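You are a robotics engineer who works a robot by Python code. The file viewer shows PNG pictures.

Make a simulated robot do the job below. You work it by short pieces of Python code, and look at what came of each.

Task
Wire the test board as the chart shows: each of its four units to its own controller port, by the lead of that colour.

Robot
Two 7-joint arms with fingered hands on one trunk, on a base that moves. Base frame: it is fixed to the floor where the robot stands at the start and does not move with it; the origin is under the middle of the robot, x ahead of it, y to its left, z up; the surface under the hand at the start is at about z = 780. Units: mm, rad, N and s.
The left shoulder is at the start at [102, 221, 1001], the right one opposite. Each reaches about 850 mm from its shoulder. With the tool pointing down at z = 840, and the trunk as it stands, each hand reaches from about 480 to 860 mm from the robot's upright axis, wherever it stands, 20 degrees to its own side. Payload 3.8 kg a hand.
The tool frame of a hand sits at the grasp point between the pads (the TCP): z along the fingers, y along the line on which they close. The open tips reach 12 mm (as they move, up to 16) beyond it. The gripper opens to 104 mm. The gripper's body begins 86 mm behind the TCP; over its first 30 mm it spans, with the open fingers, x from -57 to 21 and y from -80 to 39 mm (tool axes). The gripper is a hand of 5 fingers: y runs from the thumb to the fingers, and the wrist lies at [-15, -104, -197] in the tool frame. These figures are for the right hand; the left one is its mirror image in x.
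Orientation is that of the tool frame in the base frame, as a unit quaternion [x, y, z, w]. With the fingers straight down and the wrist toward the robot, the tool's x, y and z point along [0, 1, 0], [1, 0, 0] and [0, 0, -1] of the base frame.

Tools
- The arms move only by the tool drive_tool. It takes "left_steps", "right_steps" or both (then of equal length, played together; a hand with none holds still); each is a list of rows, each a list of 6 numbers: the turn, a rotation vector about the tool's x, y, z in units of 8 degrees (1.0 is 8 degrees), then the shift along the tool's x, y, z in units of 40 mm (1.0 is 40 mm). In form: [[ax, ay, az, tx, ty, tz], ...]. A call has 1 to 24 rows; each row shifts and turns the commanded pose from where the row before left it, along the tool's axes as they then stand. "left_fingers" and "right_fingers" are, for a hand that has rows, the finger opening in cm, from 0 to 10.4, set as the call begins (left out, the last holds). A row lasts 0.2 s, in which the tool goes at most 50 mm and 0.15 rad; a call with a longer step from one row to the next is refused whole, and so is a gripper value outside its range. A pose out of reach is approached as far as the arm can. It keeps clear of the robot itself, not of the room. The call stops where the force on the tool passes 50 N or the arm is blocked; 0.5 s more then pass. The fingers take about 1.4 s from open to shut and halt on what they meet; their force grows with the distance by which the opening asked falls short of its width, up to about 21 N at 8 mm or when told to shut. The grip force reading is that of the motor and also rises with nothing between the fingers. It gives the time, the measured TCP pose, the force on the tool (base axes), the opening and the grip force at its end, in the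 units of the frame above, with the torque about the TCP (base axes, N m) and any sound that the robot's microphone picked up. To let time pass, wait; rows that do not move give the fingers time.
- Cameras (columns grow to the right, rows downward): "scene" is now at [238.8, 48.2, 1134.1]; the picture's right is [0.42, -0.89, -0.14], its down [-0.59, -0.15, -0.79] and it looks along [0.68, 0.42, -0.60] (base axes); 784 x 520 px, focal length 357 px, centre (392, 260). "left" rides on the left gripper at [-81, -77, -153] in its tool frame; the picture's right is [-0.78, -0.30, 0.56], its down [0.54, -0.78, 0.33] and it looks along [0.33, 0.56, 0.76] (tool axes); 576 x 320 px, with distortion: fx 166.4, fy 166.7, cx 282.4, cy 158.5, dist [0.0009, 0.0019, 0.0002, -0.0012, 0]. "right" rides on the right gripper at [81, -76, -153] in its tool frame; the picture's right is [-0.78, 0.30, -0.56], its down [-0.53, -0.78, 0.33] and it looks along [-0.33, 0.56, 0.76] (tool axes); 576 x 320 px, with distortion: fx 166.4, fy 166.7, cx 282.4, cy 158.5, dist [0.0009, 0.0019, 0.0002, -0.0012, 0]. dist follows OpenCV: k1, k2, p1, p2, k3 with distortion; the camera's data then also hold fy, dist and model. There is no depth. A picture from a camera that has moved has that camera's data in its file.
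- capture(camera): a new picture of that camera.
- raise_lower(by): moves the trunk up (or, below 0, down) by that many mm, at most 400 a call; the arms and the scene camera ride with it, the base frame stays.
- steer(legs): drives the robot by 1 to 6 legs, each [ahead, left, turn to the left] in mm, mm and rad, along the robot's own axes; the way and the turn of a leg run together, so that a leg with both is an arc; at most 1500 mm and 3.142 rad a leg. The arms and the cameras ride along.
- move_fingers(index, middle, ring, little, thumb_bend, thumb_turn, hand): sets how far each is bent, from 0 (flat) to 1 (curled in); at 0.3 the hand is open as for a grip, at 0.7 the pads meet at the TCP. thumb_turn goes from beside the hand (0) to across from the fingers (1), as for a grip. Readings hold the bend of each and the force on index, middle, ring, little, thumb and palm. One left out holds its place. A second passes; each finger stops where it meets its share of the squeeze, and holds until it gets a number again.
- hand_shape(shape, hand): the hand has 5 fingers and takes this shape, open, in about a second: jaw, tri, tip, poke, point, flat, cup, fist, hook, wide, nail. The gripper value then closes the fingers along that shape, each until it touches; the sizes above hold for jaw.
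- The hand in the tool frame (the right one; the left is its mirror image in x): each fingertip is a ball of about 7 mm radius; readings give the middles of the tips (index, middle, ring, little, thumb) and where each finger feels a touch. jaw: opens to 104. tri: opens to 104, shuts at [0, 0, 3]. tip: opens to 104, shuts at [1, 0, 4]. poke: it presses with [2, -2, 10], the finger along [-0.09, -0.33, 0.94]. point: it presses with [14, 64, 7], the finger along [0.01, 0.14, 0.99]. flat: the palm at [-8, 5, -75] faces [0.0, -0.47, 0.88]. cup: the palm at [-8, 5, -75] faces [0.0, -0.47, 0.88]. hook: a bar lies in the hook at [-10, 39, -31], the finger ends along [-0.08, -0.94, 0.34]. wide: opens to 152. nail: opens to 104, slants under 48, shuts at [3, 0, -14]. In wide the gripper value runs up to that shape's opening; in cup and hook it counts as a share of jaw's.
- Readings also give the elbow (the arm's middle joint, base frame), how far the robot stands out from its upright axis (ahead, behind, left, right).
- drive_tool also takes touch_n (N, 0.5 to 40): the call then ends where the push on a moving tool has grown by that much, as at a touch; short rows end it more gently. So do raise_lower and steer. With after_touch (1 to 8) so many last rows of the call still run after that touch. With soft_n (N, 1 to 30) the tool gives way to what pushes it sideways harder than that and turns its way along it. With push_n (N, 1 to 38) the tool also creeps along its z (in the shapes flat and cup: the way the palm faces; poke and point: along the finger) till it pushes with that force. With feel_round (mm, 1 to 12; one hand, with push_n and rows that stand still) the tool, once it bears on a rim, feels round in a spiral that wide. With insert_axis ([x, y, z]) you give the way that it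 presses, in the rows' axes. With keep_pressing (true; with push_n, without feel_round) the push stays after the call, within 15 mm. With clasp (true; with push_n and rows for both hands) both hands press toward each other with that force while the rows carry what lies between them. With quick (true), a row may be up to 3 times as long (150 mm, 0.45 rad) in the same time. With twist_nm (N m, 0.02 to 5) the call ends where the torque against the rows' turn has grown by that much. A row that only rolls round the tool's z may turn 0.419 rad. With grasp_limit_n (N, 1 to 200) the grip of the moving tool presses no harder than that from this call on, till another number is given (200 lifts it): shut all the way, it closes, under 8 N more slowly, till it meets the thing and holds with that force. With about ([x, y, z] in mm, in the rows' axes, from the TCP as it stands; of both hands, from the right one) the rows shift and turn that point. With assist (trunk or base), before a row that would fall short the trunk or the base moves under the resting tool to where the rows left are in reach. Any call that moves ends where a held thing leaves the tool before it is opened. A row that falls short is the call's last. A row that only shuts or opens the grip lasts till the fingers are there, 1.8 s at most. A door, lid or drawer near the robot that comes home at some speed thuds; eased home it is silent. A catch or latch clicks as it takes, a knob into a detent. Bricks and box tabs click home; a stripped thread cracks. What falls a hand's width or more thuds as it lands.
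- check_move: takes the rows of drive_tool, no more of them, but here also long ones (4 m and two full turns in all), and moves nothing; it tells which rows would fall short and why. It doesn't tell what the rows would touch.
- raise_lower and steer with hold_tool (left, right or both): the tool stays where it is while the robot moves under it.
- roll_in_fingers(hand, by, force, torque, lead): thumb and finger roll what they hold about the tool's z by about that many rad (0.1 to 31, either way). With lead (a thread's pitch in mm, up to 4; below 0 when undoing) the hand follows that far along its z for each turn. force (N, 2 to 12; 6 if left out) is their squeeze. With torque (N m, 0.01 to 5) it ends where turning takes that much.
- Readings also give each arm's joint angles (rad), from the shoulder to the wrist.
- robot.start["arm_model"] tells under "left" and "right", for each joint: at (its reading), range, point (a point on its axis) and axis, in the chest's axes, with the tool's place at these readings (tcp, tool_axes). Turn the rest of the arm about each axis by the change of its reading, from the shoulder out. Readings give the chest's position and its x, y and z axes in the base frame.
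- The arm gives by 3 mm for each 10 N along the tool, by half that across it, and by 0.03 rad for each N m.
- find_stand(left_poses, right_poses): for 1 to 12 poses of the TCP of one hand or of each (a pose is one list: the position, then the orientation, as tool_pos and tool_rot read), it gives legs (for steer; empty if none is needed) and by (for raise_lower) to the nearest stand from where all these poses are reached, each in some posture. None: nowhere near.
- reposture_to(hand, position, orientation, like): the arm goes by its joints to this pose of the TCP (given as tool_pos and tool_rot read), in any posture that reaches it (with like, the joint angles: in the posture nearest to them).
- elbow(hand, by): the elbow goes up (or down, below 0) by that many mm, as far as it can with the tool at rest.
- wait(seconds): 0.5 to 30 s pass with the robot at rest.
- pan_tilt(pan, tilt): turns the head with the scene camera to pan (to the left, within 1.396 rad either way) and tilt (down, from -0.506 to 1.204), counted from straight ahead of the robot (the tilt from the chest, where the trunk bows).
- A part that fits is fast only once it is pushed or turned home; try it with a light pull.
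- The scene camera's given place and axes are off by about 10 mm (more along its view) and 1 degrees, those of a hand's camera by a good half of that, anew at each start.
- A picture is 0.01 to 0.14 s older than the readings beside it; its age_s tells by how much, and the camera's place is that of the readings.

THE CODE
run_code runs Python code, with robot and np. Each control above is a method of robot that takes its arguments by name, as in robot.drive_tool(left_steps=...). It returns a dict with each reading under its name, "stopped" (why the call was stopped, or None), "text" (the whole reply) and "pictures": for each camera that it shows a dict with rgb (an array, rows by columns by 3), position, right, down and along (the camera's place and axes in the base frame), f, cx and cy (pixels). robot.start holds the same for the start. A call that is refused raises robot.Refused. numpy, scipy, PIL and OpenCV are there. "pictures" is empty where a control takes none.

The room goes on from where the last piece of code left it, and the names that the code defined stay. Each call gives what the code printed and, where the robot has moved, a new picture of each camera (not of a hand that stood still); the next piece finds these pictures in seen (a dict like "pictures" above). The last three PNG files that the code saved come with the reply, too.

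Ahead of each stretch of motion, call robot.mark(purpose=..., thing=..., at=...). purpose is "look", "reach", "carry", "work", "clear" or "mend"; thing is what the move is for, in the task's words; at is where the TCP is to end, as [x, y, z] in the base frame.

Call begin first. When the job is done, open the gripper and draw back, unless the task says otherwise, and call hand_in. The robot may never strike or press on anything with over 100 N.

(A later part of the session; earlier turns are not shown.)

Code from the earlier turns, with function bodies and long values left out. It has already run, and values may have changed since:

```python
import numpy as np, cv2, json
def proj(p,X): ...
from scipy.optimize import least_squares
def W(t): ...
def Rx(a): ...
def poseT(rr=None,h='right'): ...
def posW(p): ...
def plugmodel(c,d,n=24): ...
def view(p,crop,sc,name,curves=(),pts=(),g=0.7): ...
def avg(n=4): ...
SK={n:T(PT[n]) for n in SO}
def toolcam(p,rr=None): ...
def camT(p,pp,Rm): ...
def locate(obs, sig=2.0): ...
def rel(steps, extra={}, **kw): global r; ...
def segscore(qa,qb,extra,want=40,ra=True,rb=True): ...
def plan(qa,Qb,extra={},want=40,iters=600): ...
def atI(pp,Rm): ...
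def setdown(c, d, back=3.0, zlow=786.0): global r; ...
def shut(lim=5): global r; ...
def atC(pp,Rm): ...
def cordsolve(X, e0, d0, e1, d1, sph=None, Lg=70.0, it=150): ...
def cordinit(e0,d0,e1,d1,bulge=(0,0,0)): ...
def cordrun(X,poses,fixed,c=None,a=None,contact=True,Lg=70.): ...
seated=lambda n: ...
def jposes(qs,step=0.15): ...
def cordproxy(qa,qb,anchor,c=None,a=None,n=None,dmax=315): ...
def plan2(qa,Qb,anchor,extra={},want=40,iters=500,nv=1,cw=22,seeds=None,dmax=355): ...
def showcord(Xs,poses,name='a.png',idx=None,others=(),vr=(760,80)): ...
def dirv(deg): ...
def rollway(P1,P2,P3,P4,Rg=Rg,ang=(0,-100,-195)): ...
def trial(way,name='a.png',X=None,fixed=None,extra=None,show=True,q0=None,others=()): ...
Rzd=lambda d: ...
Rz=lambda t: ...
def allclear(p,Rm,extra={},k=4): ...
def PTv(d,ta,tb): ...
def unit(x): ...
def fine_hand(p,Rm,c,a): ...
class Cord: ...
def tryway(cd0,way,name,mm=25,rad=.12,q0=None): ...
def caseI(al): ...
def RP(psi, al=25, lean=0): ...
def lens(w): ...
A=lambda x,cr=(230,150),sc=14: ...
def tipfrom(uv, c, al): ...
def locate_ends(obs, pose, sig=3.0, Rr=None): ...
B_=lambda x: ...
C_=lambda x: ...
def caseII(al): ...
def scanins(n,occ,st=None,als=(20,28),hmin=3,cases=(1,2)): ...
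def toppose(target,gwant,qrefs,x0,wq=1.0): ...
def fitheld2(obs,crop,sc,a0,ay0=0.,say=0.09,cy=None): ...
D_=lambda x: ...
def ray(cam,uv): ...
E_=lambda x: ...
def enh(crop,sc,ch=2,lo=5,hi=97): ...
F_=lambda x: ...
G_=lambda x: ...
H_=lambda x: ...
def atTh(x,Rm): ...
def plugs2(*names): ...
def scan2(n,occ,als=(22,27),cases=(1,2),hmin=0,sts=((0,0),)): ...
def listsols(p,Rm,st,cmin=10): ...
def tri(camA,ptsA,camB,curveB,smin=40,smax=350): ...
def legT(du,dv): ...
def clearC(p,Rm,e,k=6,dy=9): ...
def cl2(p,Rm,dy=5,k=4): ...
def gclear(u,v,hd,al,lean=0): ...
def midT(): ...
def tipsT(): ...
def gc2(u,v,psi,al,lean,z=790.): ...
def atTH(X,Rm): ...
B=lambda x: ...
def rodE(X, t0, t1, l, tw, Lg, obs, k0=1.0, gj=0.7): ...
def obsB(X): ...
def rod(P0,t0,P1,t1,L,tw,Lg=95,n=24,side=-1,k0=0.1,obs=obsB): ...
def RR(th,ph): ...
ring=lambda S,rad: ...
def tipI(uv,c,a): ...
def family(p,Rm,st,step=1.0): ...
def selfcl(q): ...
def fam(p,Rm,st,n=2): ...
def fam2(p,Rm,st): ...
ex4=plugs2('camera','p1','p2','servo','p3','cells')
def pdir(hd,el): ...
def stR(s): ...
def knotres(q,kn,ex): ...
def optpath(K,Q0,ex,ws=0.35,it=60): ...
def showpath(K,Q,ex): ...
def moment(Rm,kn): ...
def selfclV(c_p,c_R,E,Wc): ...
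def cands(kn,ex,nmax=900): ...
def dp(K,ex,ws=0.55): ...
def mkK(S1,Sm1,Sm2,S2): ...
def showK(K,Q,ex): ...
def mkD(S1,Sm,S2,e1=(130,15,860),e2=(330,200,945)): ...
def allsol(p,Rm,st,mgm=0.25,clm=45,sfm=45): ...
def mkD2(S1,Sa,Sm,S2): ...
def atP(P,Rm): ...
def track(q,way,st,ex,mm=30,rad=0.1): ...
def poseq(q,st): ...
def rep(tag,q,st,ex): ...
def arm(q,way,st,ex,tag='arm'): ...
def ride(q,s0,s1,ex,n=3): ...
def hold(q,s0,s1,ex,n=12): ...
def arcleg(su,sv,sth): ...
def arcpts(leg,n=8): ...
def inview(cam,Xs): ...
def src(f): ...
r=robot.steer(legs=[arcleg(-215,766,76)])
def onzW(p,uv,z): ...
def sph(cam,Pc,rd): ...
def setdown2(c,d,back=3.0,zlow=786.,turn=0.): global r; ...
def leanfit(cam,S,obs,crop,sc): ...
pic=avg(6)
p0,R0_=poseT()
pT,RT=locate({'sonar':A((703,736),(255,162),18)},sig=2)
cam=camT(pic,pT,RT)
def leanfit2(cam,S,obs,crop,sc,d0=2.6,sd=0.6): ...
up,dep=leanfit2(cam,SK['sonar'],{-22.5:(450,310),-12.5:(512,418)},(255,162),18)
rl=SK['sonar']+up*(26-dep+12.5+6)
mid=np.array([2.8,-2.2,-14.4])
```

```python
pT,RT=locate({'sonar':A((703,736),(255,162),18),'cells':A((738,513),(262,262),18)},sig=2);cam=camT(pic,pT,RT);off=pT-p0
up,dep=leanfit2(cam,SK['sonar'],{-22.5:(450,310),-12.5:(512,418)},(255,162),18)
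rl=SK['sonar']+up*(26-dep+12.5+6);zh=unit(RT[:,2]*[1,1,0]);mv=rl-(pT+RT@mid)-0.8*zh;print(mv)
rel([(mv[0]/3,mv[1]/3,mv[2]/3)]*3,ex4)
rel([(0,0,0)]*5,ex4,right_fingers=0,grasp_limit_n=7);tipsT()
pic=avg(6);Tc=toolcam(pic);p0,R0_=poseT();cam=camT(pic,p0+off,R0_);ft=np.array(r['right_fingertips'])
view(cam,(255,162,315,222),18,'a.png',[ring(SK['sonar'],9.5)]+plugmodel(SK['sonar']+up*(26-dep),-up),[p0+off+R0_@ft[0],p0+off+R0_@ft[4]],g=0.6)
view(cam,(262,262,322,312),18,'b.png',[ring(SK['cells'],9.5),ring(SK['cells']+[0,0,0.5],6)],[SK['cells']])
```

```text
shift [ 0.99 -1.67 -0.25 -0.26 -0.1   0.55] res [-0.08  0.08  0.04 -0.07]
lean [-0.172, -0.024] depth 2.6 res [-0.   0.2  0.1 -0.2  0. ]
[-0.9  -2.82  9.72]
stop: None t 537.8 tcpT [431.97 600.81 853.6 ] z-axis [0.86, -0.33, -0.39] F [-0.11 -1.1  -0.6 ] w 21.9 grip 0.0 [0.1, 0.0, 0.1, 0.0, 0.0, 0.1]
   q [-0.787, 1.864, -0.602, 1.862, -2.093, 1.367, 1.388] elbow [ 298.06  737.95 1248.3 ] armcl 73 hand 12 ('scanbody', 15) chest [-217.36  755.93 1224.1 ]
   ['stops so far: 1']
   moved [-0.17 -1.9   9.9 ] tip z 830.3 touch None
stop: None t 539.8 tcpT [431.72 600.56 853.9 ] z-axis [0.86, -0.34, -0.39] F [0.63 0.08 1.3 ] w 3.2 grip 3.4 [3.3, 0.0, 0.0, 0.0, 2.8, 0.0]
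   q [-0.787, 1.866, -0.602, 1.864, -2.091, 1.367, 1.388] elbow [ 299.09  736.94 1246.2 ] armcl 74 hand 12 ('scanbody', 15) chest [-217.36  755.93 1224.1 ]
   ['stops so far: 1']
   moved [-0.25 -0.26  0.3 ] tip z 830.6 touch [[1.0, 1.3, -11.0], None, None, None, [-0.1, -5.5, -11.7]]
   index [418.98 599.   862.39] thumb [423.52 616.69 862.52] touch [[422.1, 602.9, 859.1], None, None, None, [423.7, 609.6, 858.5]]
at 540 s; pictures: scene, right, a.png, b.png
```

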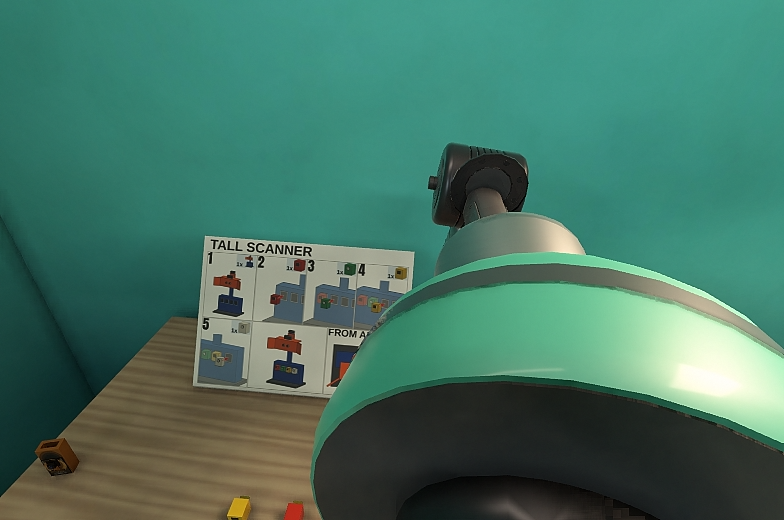

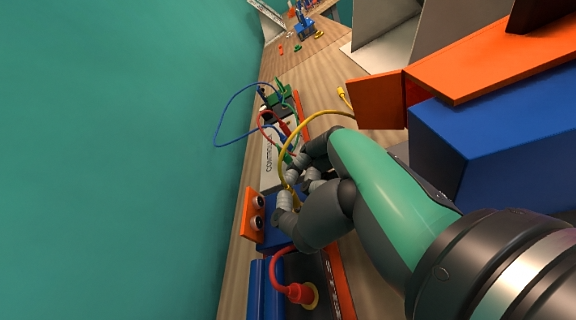

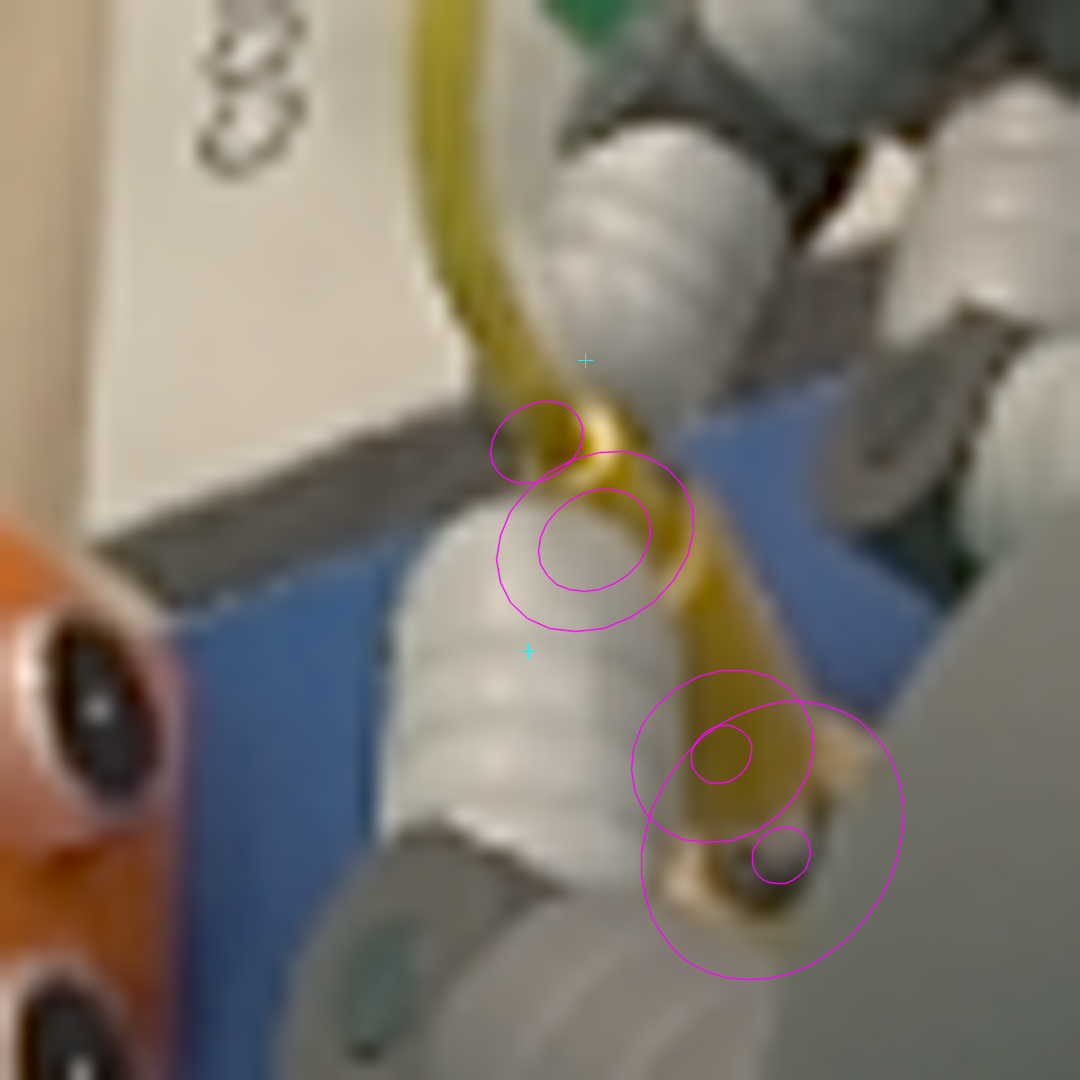

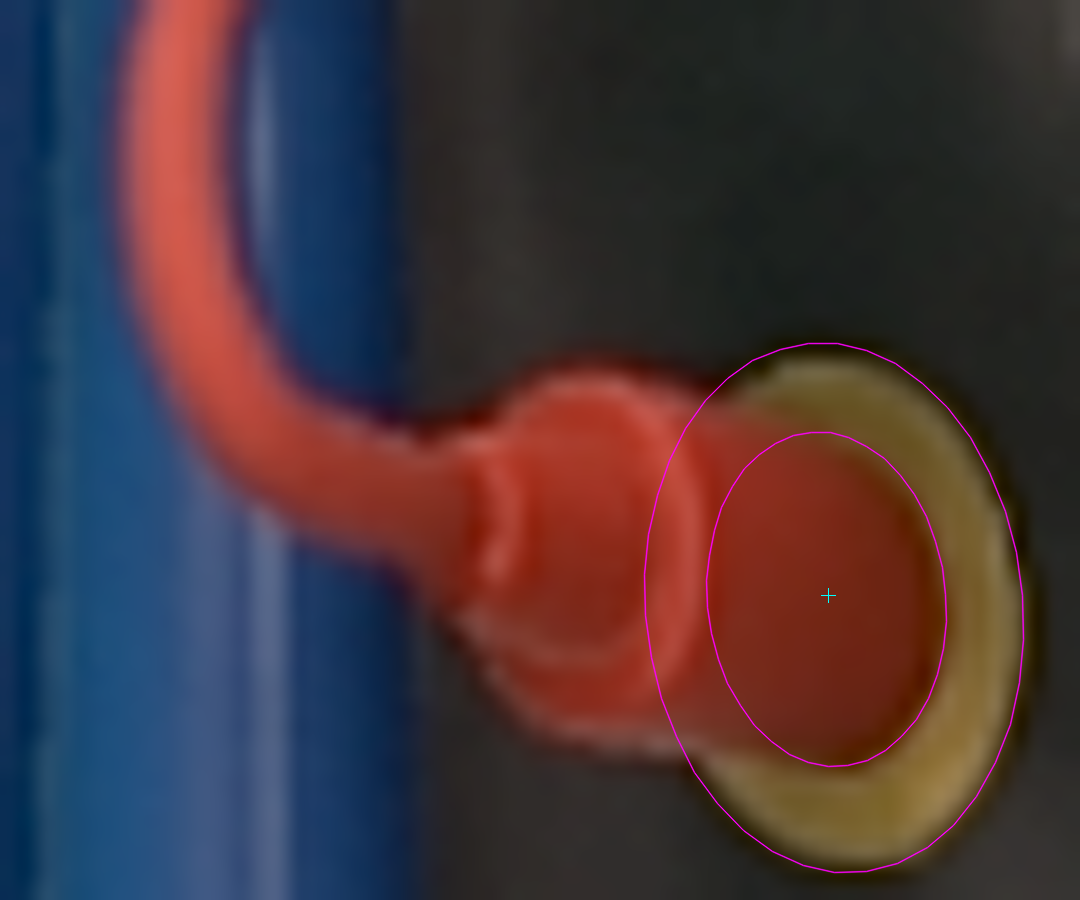

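```python
up,dep=leanfit2(cam,SK['sonar'],{-22.5:(574,440),-12.5:(617,541)},(255,162),18)
hp=862.3-SK['sonar'][2];axp=SK['sonar']+up/up[2]*hp;print('axis at pinch',axp,'ball mid',p0+off+R0_@((ft[0]+ft[4])/2))
mv=(SK['sonar']-axp)*[1,1,0];print(mv)
rel([(mv[0]/4,mv[1]/4,0.15)]*4+[(0,0,0)]*2,ex4);tipsT()
pic=avg(6);Tc=toolcam(pic);p0,R0_=poseT();cam=camT(pic,p0+off,R0_);ft=np.array(r['right_fingertips'])
view(cam,(255,162,315,222),18,'a.png',[ring(SK['sonar'],9.5)]+plugmodel(SK['sonar']+[0,0,23.4],[0,0,-1.]),[p0+off+R0_@ft[0],p0+off+R0_@ft[4]],g=0.6)
view(cam,(262,262,332,317),16,'b.png',[ring(SK['cells'],9.5),ring(SK['cells']+[0,0,0.5],6)],[SK['cells']])
```

```text
lean [-0.218, -0.012] depth 2.6 res [-0.5  0.2  0.7 -0.3 -0. ]
axis at pinch [420.34 604.83 862.3 ] ball mid [422.24 606.17 862.21]
[ 9.17  0.51 -0.  ]
stop: None t 541.1 tcpT [440.67 599.94 854.3 ] z-axis [0.86, -0.33, -0.39] F [0.23 0.16 0.7 ] w 2.3 grip 2.9 [2.8, 0.0, 0.1, 0.0, 2.6, 0.0]
   q [-0.784, 1.866, -0.602, 1.838, -2.086, 1.356, 1.361] elbow [ 299.09  736.94 1246.2 ] armcl 75 hand 15 ('rl_cells', 4) chest [-217.46  755.95 1224.1 ]
   ['stops so far: 1']
   moved [ 8.95 -0.62  0.4 ] tip z 831.0 touch [[1.1, 0.8, -14.7], None, None, None, [2.6, -5.9, -14.8]]
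   index [428.54 597.81 862.81] thumb [432.69 615.54 862.86] touch [[428.1, 603.9, 861.0], None, None, None, [431.1, 609.9, 862.6]]
at 541 s; pictures: scene, right, a.png, b.png
```

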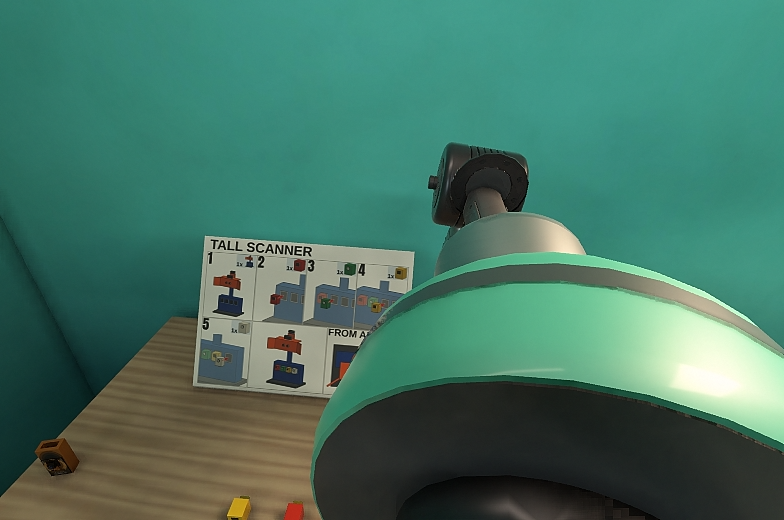

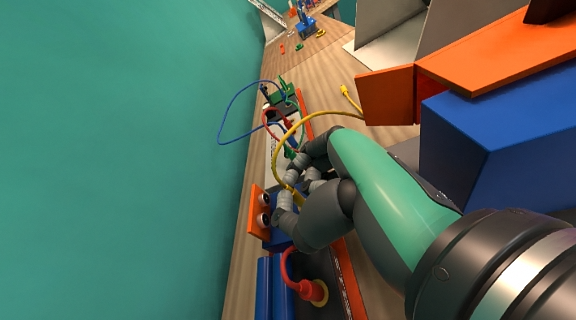

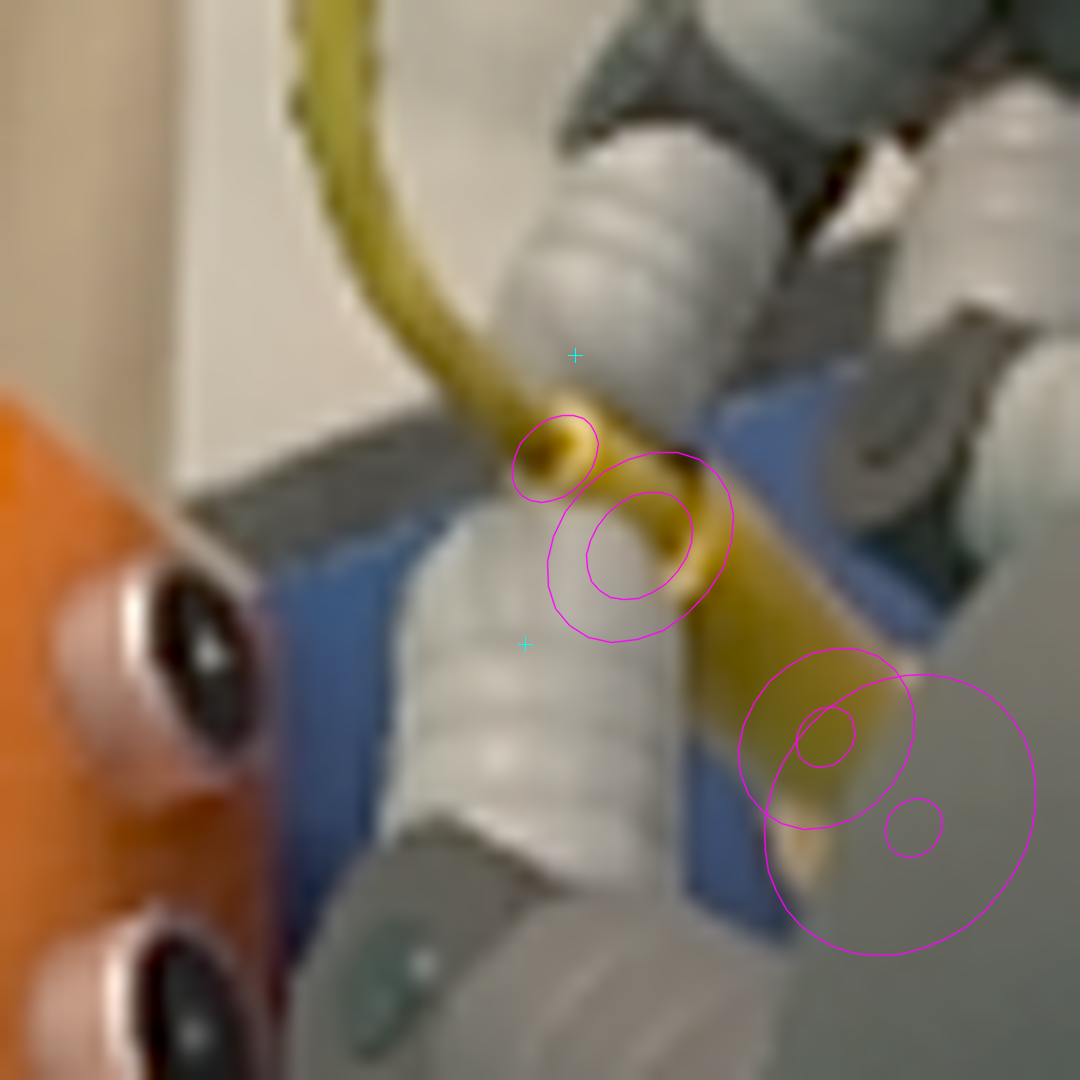

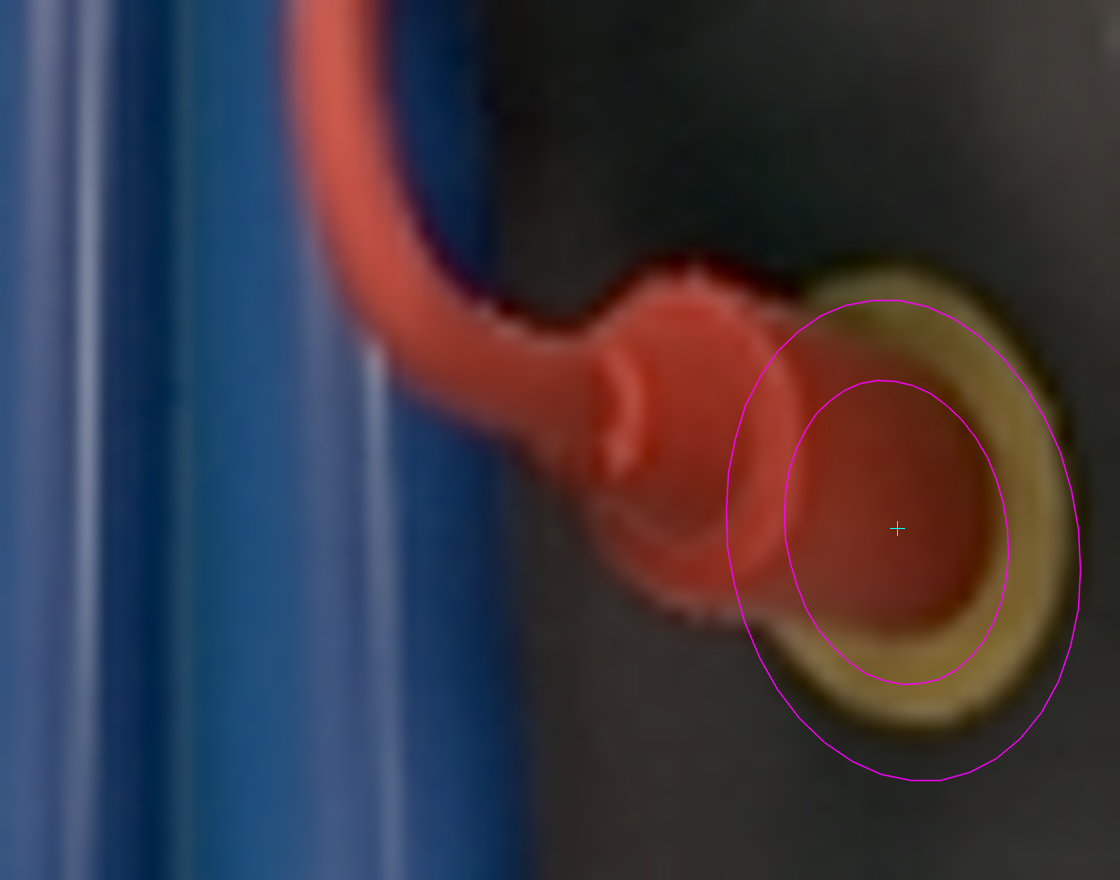

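```python
pT,RT=locate({'cells':A((891,485),(262,262),16),'sonar':A((893,803),(255,162),18)},sig=2);cam=camT(pic,pT,RT)
up,dep=leanfit2(cam,SK['sonar'],{-22.5:(555,450),-12.5:(626,540)},(255,162),18)
view(cam,(255,162,315,222),18,'a.png',[ring(SK['sonar'],9.5)]+plugmodel(SK['sonar']+up*(26-dep),-up),[pT+RT@ft[0],pT+RT@ft[4]],g=0.6)
tch=r['right_touch'];print('contact mid',pT+RT@((np.array(tch[0])+tch[4])/2)-SK['sonar'],'ball mid',pT+RT@((ft[0]+ft[4])/2)-SK['sonar'])
print(allclear(pT-[0,0,17],RT,ex4,5))
```

```text
shift [ 0.13  0.22  1.74  0.19  0.06 -0.75] res [-0.05  0.09  0.04 -0.15]
lean [0.009, -0.003] depth 2.5 res [-1.1  0.3  1.4 -0.5 -0.1]
contact mid [ 0.23  1.82 43.42] ball mid [ 1.24  1.55 44.45]
[(8.5, 'board', 10), (9.6, 'rl_cells', 4), (10.6, 'fcells', 3), (12.1, 'pl_cells', 4), (15.8, 'scanbody', 15)]
at 541 s; pictures: a.png
```

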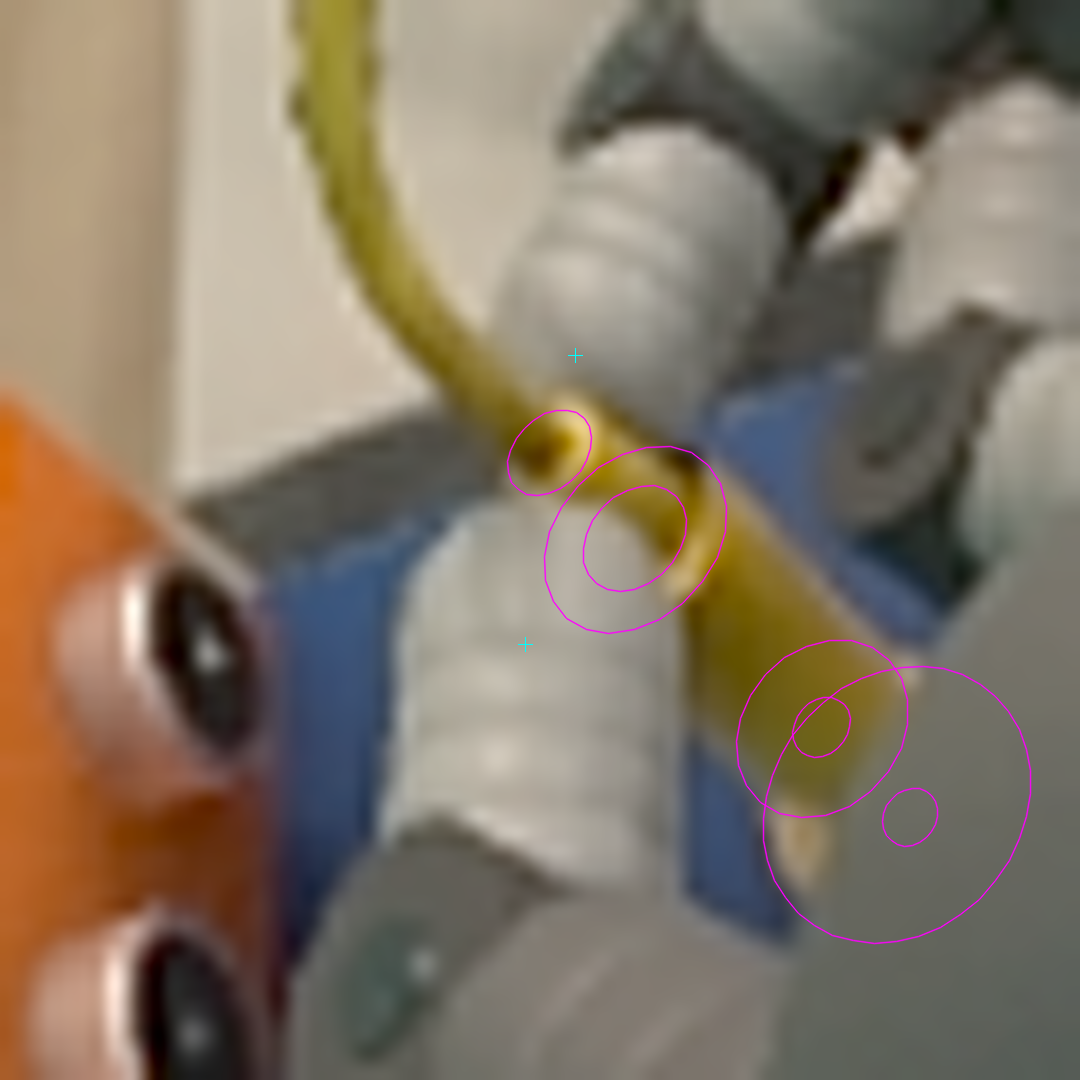

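```python
robot.mark(purpose='work',thing='yellow plug home in SONAR',at=posW(poseT()[0]-[0,0,18]))
rel([(-0.15,-0.35,0)]*2+[(0,0,-2)]*5+[(0,0,-1.5)]*6,ex4,right_fingers=0,grasp_limit_n=18,touch_n=20);tipsT()
pic=avg(6);Tc=toolcam(pic);p0,R0_=poseT();cam=camT(pic,p0+[0.7,-0.7,0.5],R0_);ft=np.array(r['right_fingertips'])
view(cam,(255,162,315,222),18,'a.png',[ring(SK['sonar'],9.5)]+plugmodel(SK['sonar']+[0,0,13],[0,0,-1.]),[],g=0.6)
```

```text
stop: stopped in row 12 (right hand): the force on the tool changed by as much as was asked; the commanded pose now lies on the row's line, as far along as the tool got t 544.1 tcpT [445.14 599.89 846.2 ] z-axis [0.86, -0.34, -0.38] F [1.45 0.64 5.4 ] w 0.0 grip 18.2 [0.0, 0.1, 0.0, 0.0, 0.0, 0.0]
   q [-0.801, 1.813, -0.564, 1.794, -2.117, 1.388, 1.335] elbow [ 300.24  727.65 1238.7 ] armcl 70 hand 9 ('rl_cells', 4) chest [-217.93  756.14 1224.  ]
   ['stops so far: 1', "stopped in row 12 (right hand): the force on the tool changed by as much as was asked; the commanded pose now lies on the row's line, as far along as the tool got"]
   moved [ 4.47 -0.05 -8.1 ] tip z 822.8 touch None
   index [433.84 601.77 854.68] thumb [435.72 611.53 856.6 ] touch []
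at 544 s; pictures: scene, right, a.png
```

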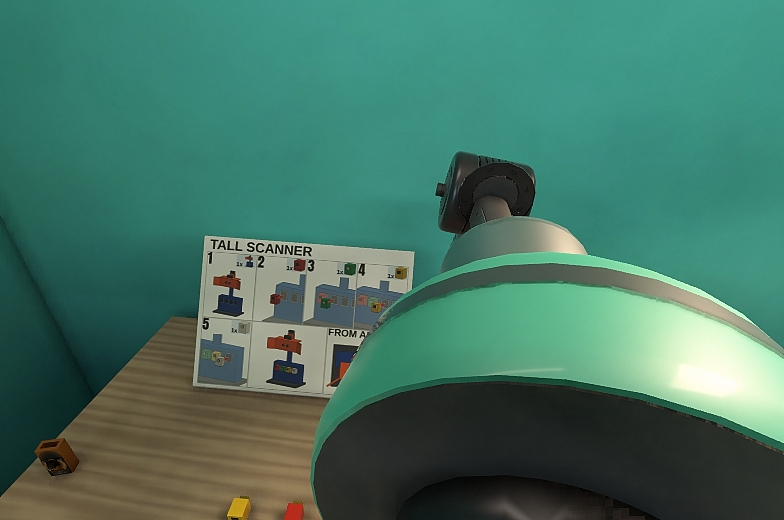

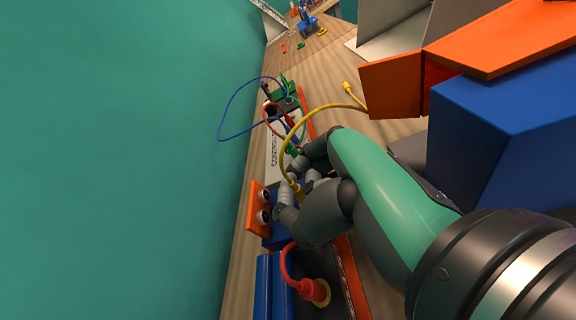

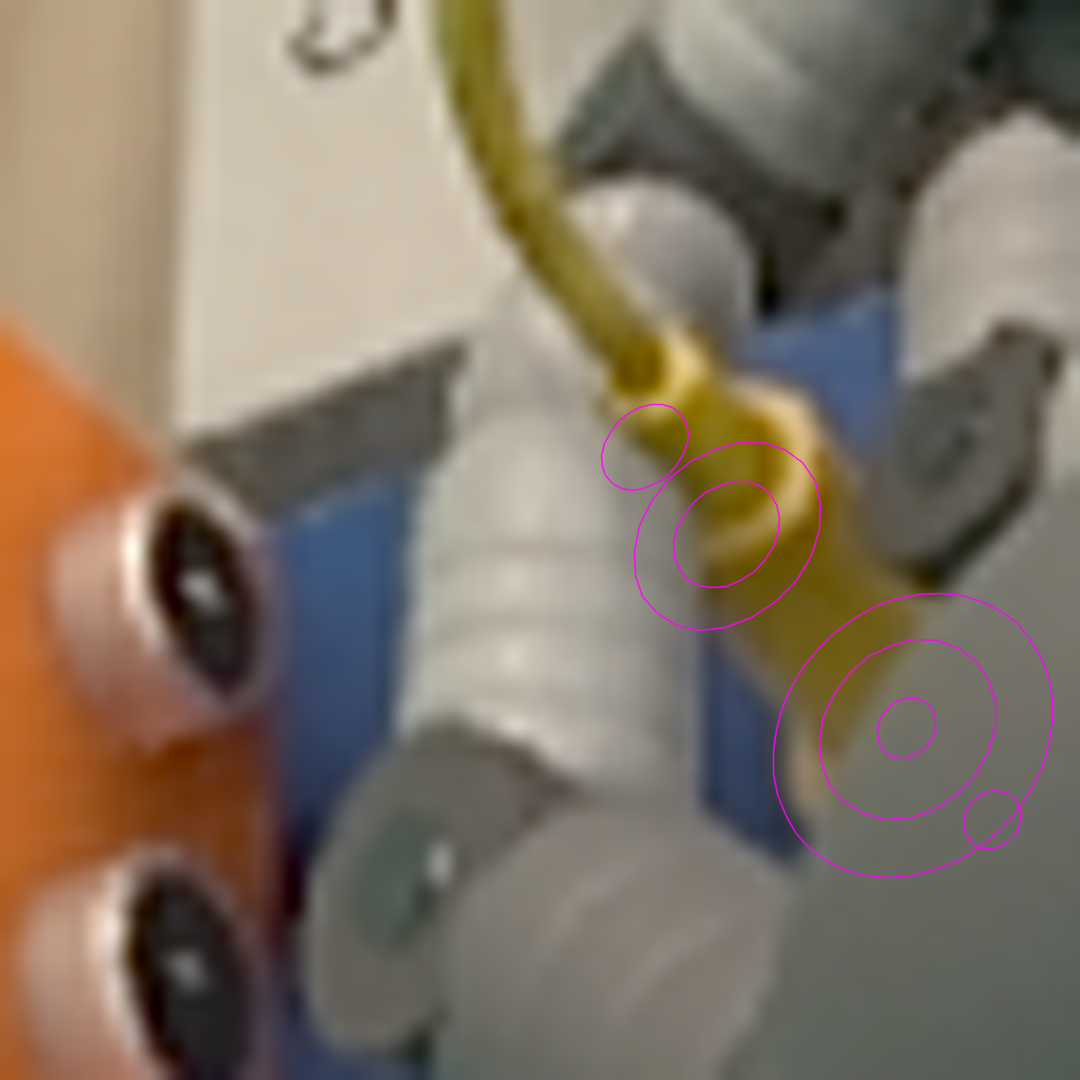

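```python
view(cam,(272,262,342,317),16,'b.png',[ring(SK['cells'],9.3),ring(SK['cells']+[0,0,0.5],6)],[SK['cells']])
view(cam,(255,162,315,222),18,'a.png',[],[],g=0.6)
print(r['text'][r['text'].index('right_tool_pos'):])
```

```text
right_tool_pos: [746.1, 660.9, 846.2]
right_tool_rot: [0.827, -0.083, 0.554, 0.045]
right_ft_force: [1.3, 0.9, 5.4]
right_torque: [0.03, 0.12, -0.01]
right_gripper_width: 0.0
right_finger_force: 18.2
right_shape: nail
right_bend: [0.77, 1.0, 1.0, 1.0, 1.0, 1.0]
right_finger forces: [0.0, 0.1, 0.0, 0.0, 0.0, 0.0]
right_fingertips: [[3.6, 2.3, -13.6], [-7.8, -2.0, -58.1], [-25.2, -3.6, -64.5], [-37.2, -5.6, -70.3], [4.5, -7.5, -16.0]]
right_joint angles: [-0.801, 1.813, -0.564, 1.794, -2.117, 1.388, 1.335]
right_elbow: [579.5, 758.7, 1238.7]
right joints allow a turn about the tool's z of: [1.396, -0.873]
trunk travel left (down, up): [-295.0, 161.0]
robot x, y, heading: [67.9, 695.1, 1.517]
stands out: [359.0, 378.0, 564.0, 680.0]
chest position: [65.4, 687.9, 1224.0]
chest axes: [[0.0548, 0.996, -0.0703], [-0.9985, 0.0549, -0.0006], [0.0033, 0.0702, 0.9975]]
head pan, tilt: [-1.25, 0.501]
stops so far: 1
stopped in row 12 (right hand): the force on the tool changed by as much as was asked; the commanded pose now lies on the row's line, as far along as the tool got
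at 544 s; pictures: b.png, a.png
```

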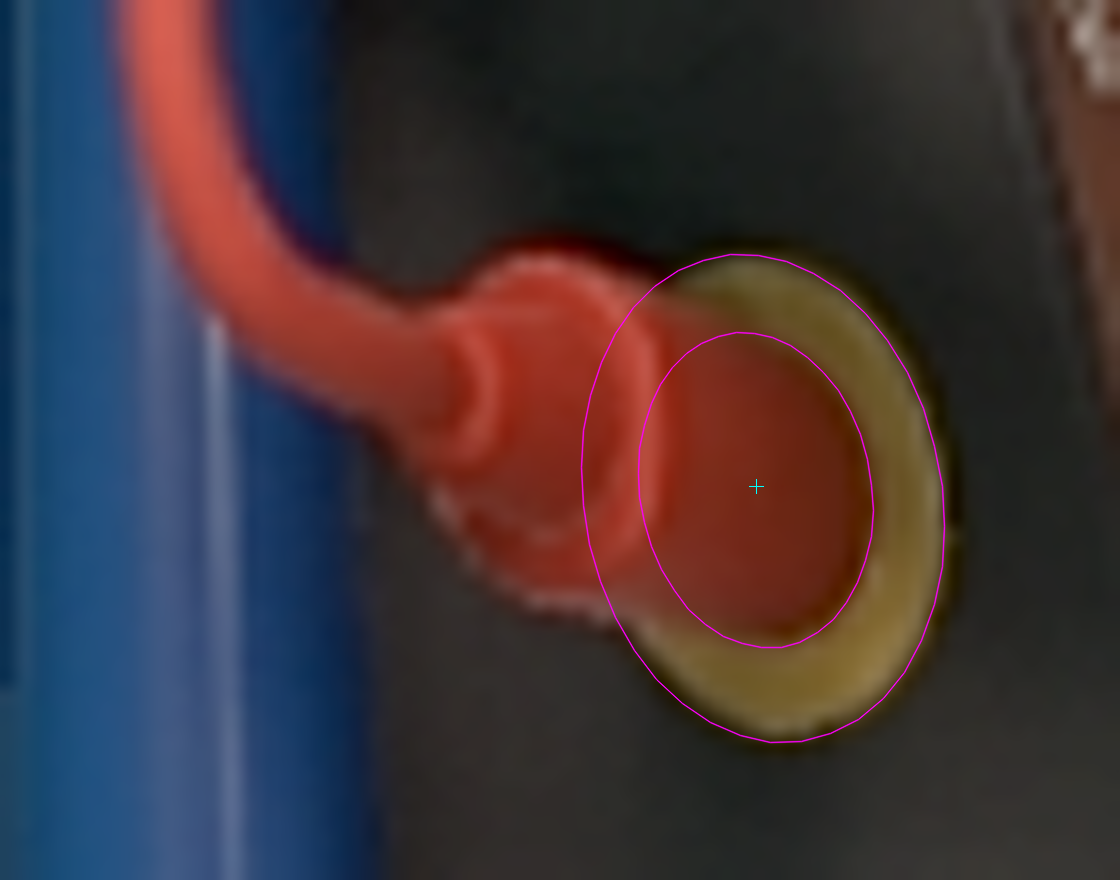

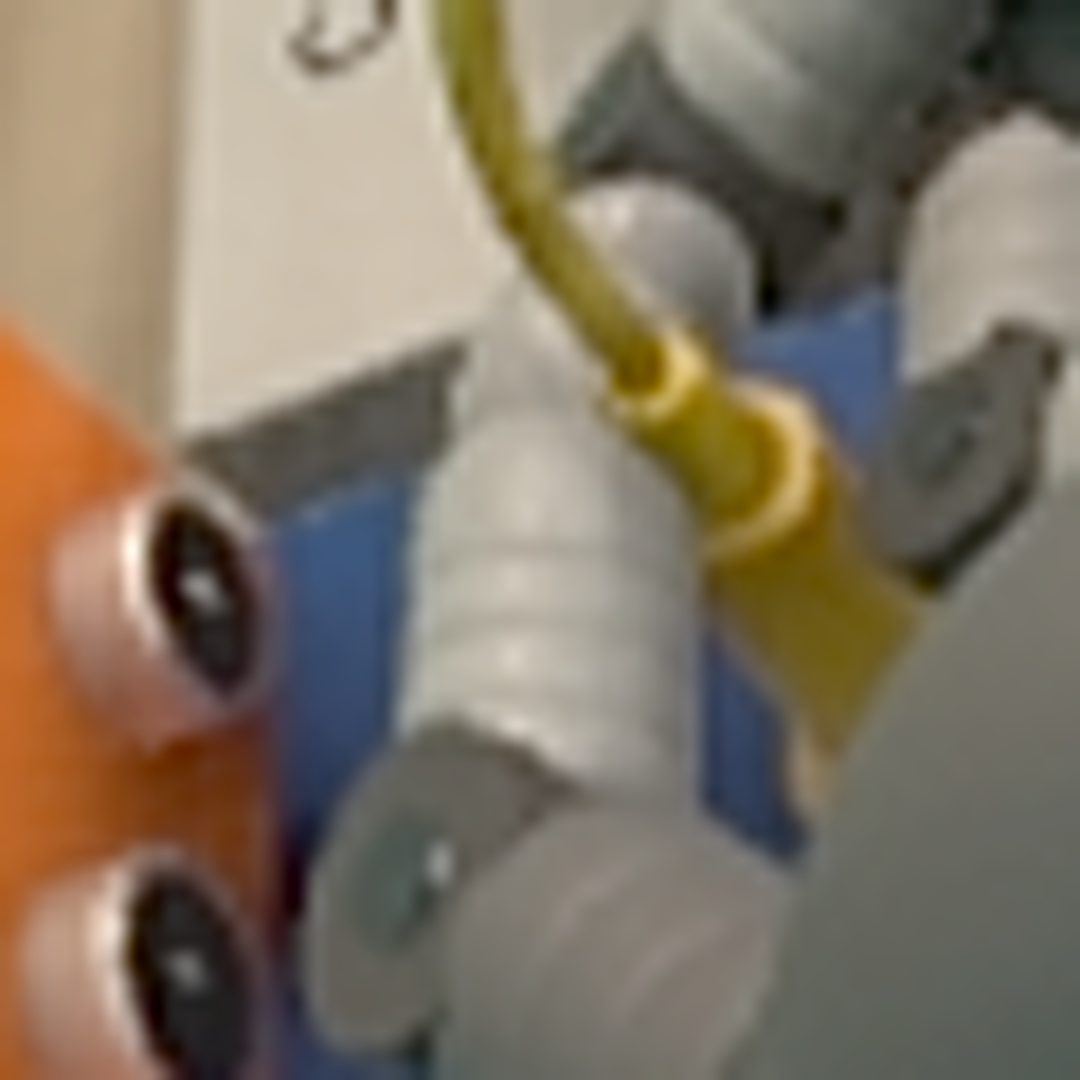

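```python
pT,RT=locate({'cells':A((758,484),(272,262),16),'sonar':A((909,726),(255,162),18)},sig=2);cam=camT(pic,pT,RT);off=pT-p0
obs={-22.5:(657,373),-12.5:(728,468)}
for d0,sd in ((2.6,0.3),(5,0.3),(7,0.3),(5,5)):
    up,dep=leanfit2(cam,SK['sonar'],obs,(255,162),18,d0,sd)
    sh=SK['sonar']+up*(38.5-dep)
    print('   balls rel. shoulder',[(round(float((pT+RT@ft[k]-sh)@up),1),round(float(np.linalg.norm(np.cross(pT+RT@ft[k]-sh,up))),1)) for k in (0,4)])
view(cam,(255,162,315,222),18,'a.png',[ring(SK['sonar'],9.5)]+plugmodel(SK['sonar']+up*(26-dep),-up),[],g=0.6)
```

```text
shift [ 0.89 -0.68  0.07  0.11 -0.09 -0.33] res [-0.03 -0.02  0.02  0.02]
lean [-0.13, 0.093] depth 2.6 res [ 0.6  0.5 -0.8 -0.7  0.1]
   balls rel. shoulder [(-2.7, 12.1), (-0.2, 12.0)]
lean [-0.112, 0.053] depth 5.0 res [ 0.4  0.2 -0.6 -0.3  0.1]
   balls rel. shoulder [(0.1, 10.9), (2.3, 11.7)]
lean [-0.095, 0.016] depth 7.0 res [ 0.2 -0.1 -0.3  0.1  0. ]
   balls rel. shoulder [(2.4, 9.7), (4.3, 11.6)]
lean [-0.098, 0.022] depth 6.7 res [ 0.3 -0.  -0.4  0.   0.3]
   balls rel. shoulder [(2.0, 9.9), (4.0, 11.6)]
at 544 s; pictures: a.png
```

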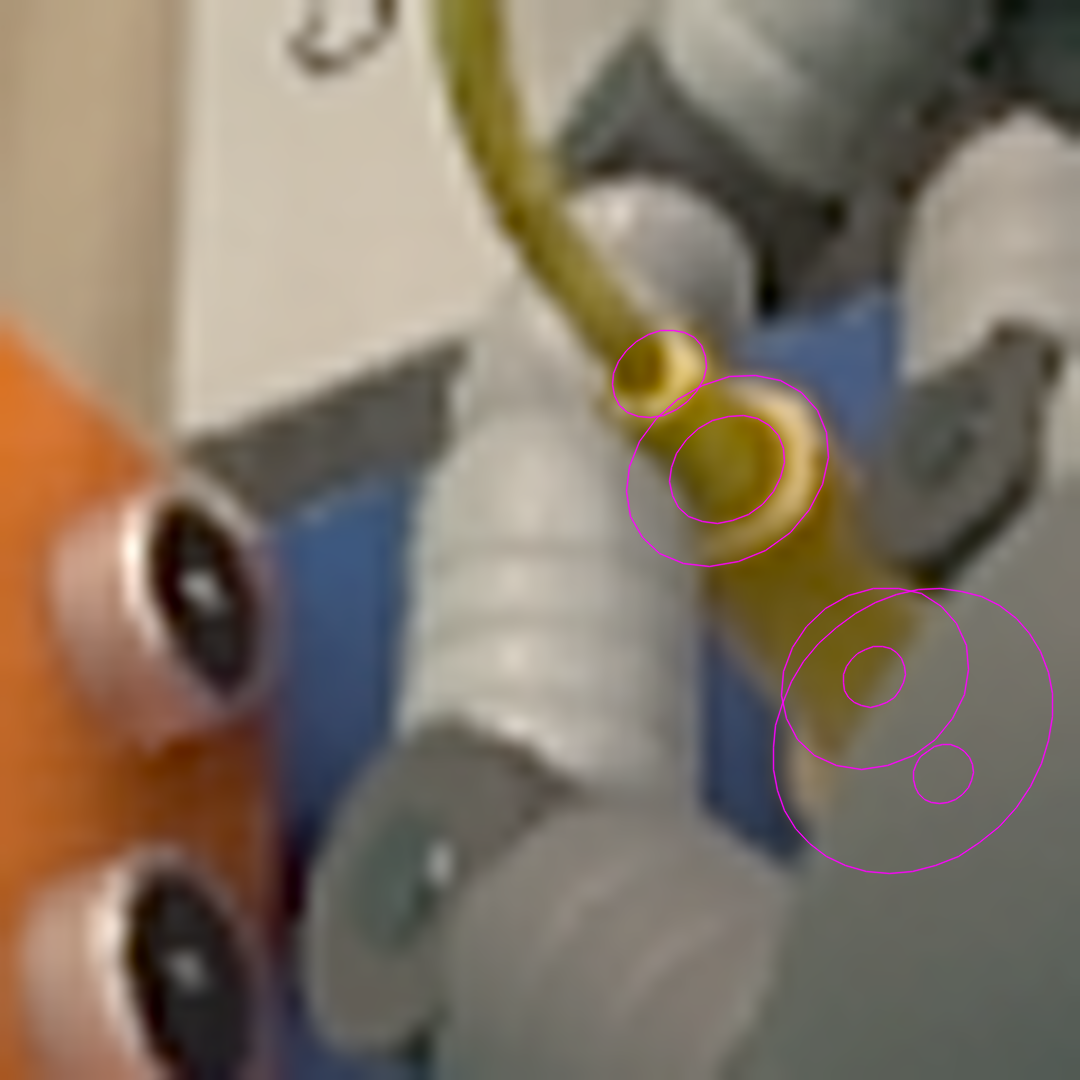

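```python
robot.mark(purpose='mend',thing='yellow plug standing in SONAR, new grip',at=posW(poseT()[0]+[-10,0,5]))
rel([(0,0,1.5),(0,0,1.5),(0,0,1),(0,0,0),(-2,0,0.5),(-3,0,0),(-3,0,0),(-2,0,0)],ex4,right_fingers=1.9);tipsT()
pic=avg(6);Tc=toolcam(pic);p0,R0_=poseT();cam=camT(pic,p0+off,R0_);ft=np.array(r['right_fingertips'])
view(cam,(255,162,315,222),18,'a.png',[ring(SK['sonar'],9.5)],[],g=0.6)
view(cam,(262,262,332,317),16,'b.png',[ring(SK['cells'],9.3),ring(SK['cells']+[0,0,0.5],6)],[SK['cells']])
```

```text
stop: None t 545.9 tcpT [434.12 599.28 849.9 ] z-axis [0.86, -0.34, -0.38] F [-0.51 -0.51 -0.5 ] w 19.3 grip 0.1 [0.0, 0.1, 0.0, 0.0, 0.1, 0.0]
   q [-0.796, 1.829, -0.579, 1.838, -2.114, 1.393, 1.374] elbow [ 302.12  731.05 1239.2 ] armcl 70 hand 11 ('scanbody', 15) chest [-217.36  755.93 1224.  ]
   ['stops so far: 1']
   moved [-11.02  -0.61   3.7 ] tip z 826.5 touch None
   index [416.8  587.54 856.02] thumb [428.38 620.8  857.29] touch []
at 546 s; pictures: scene, right, a.png, b.png
```

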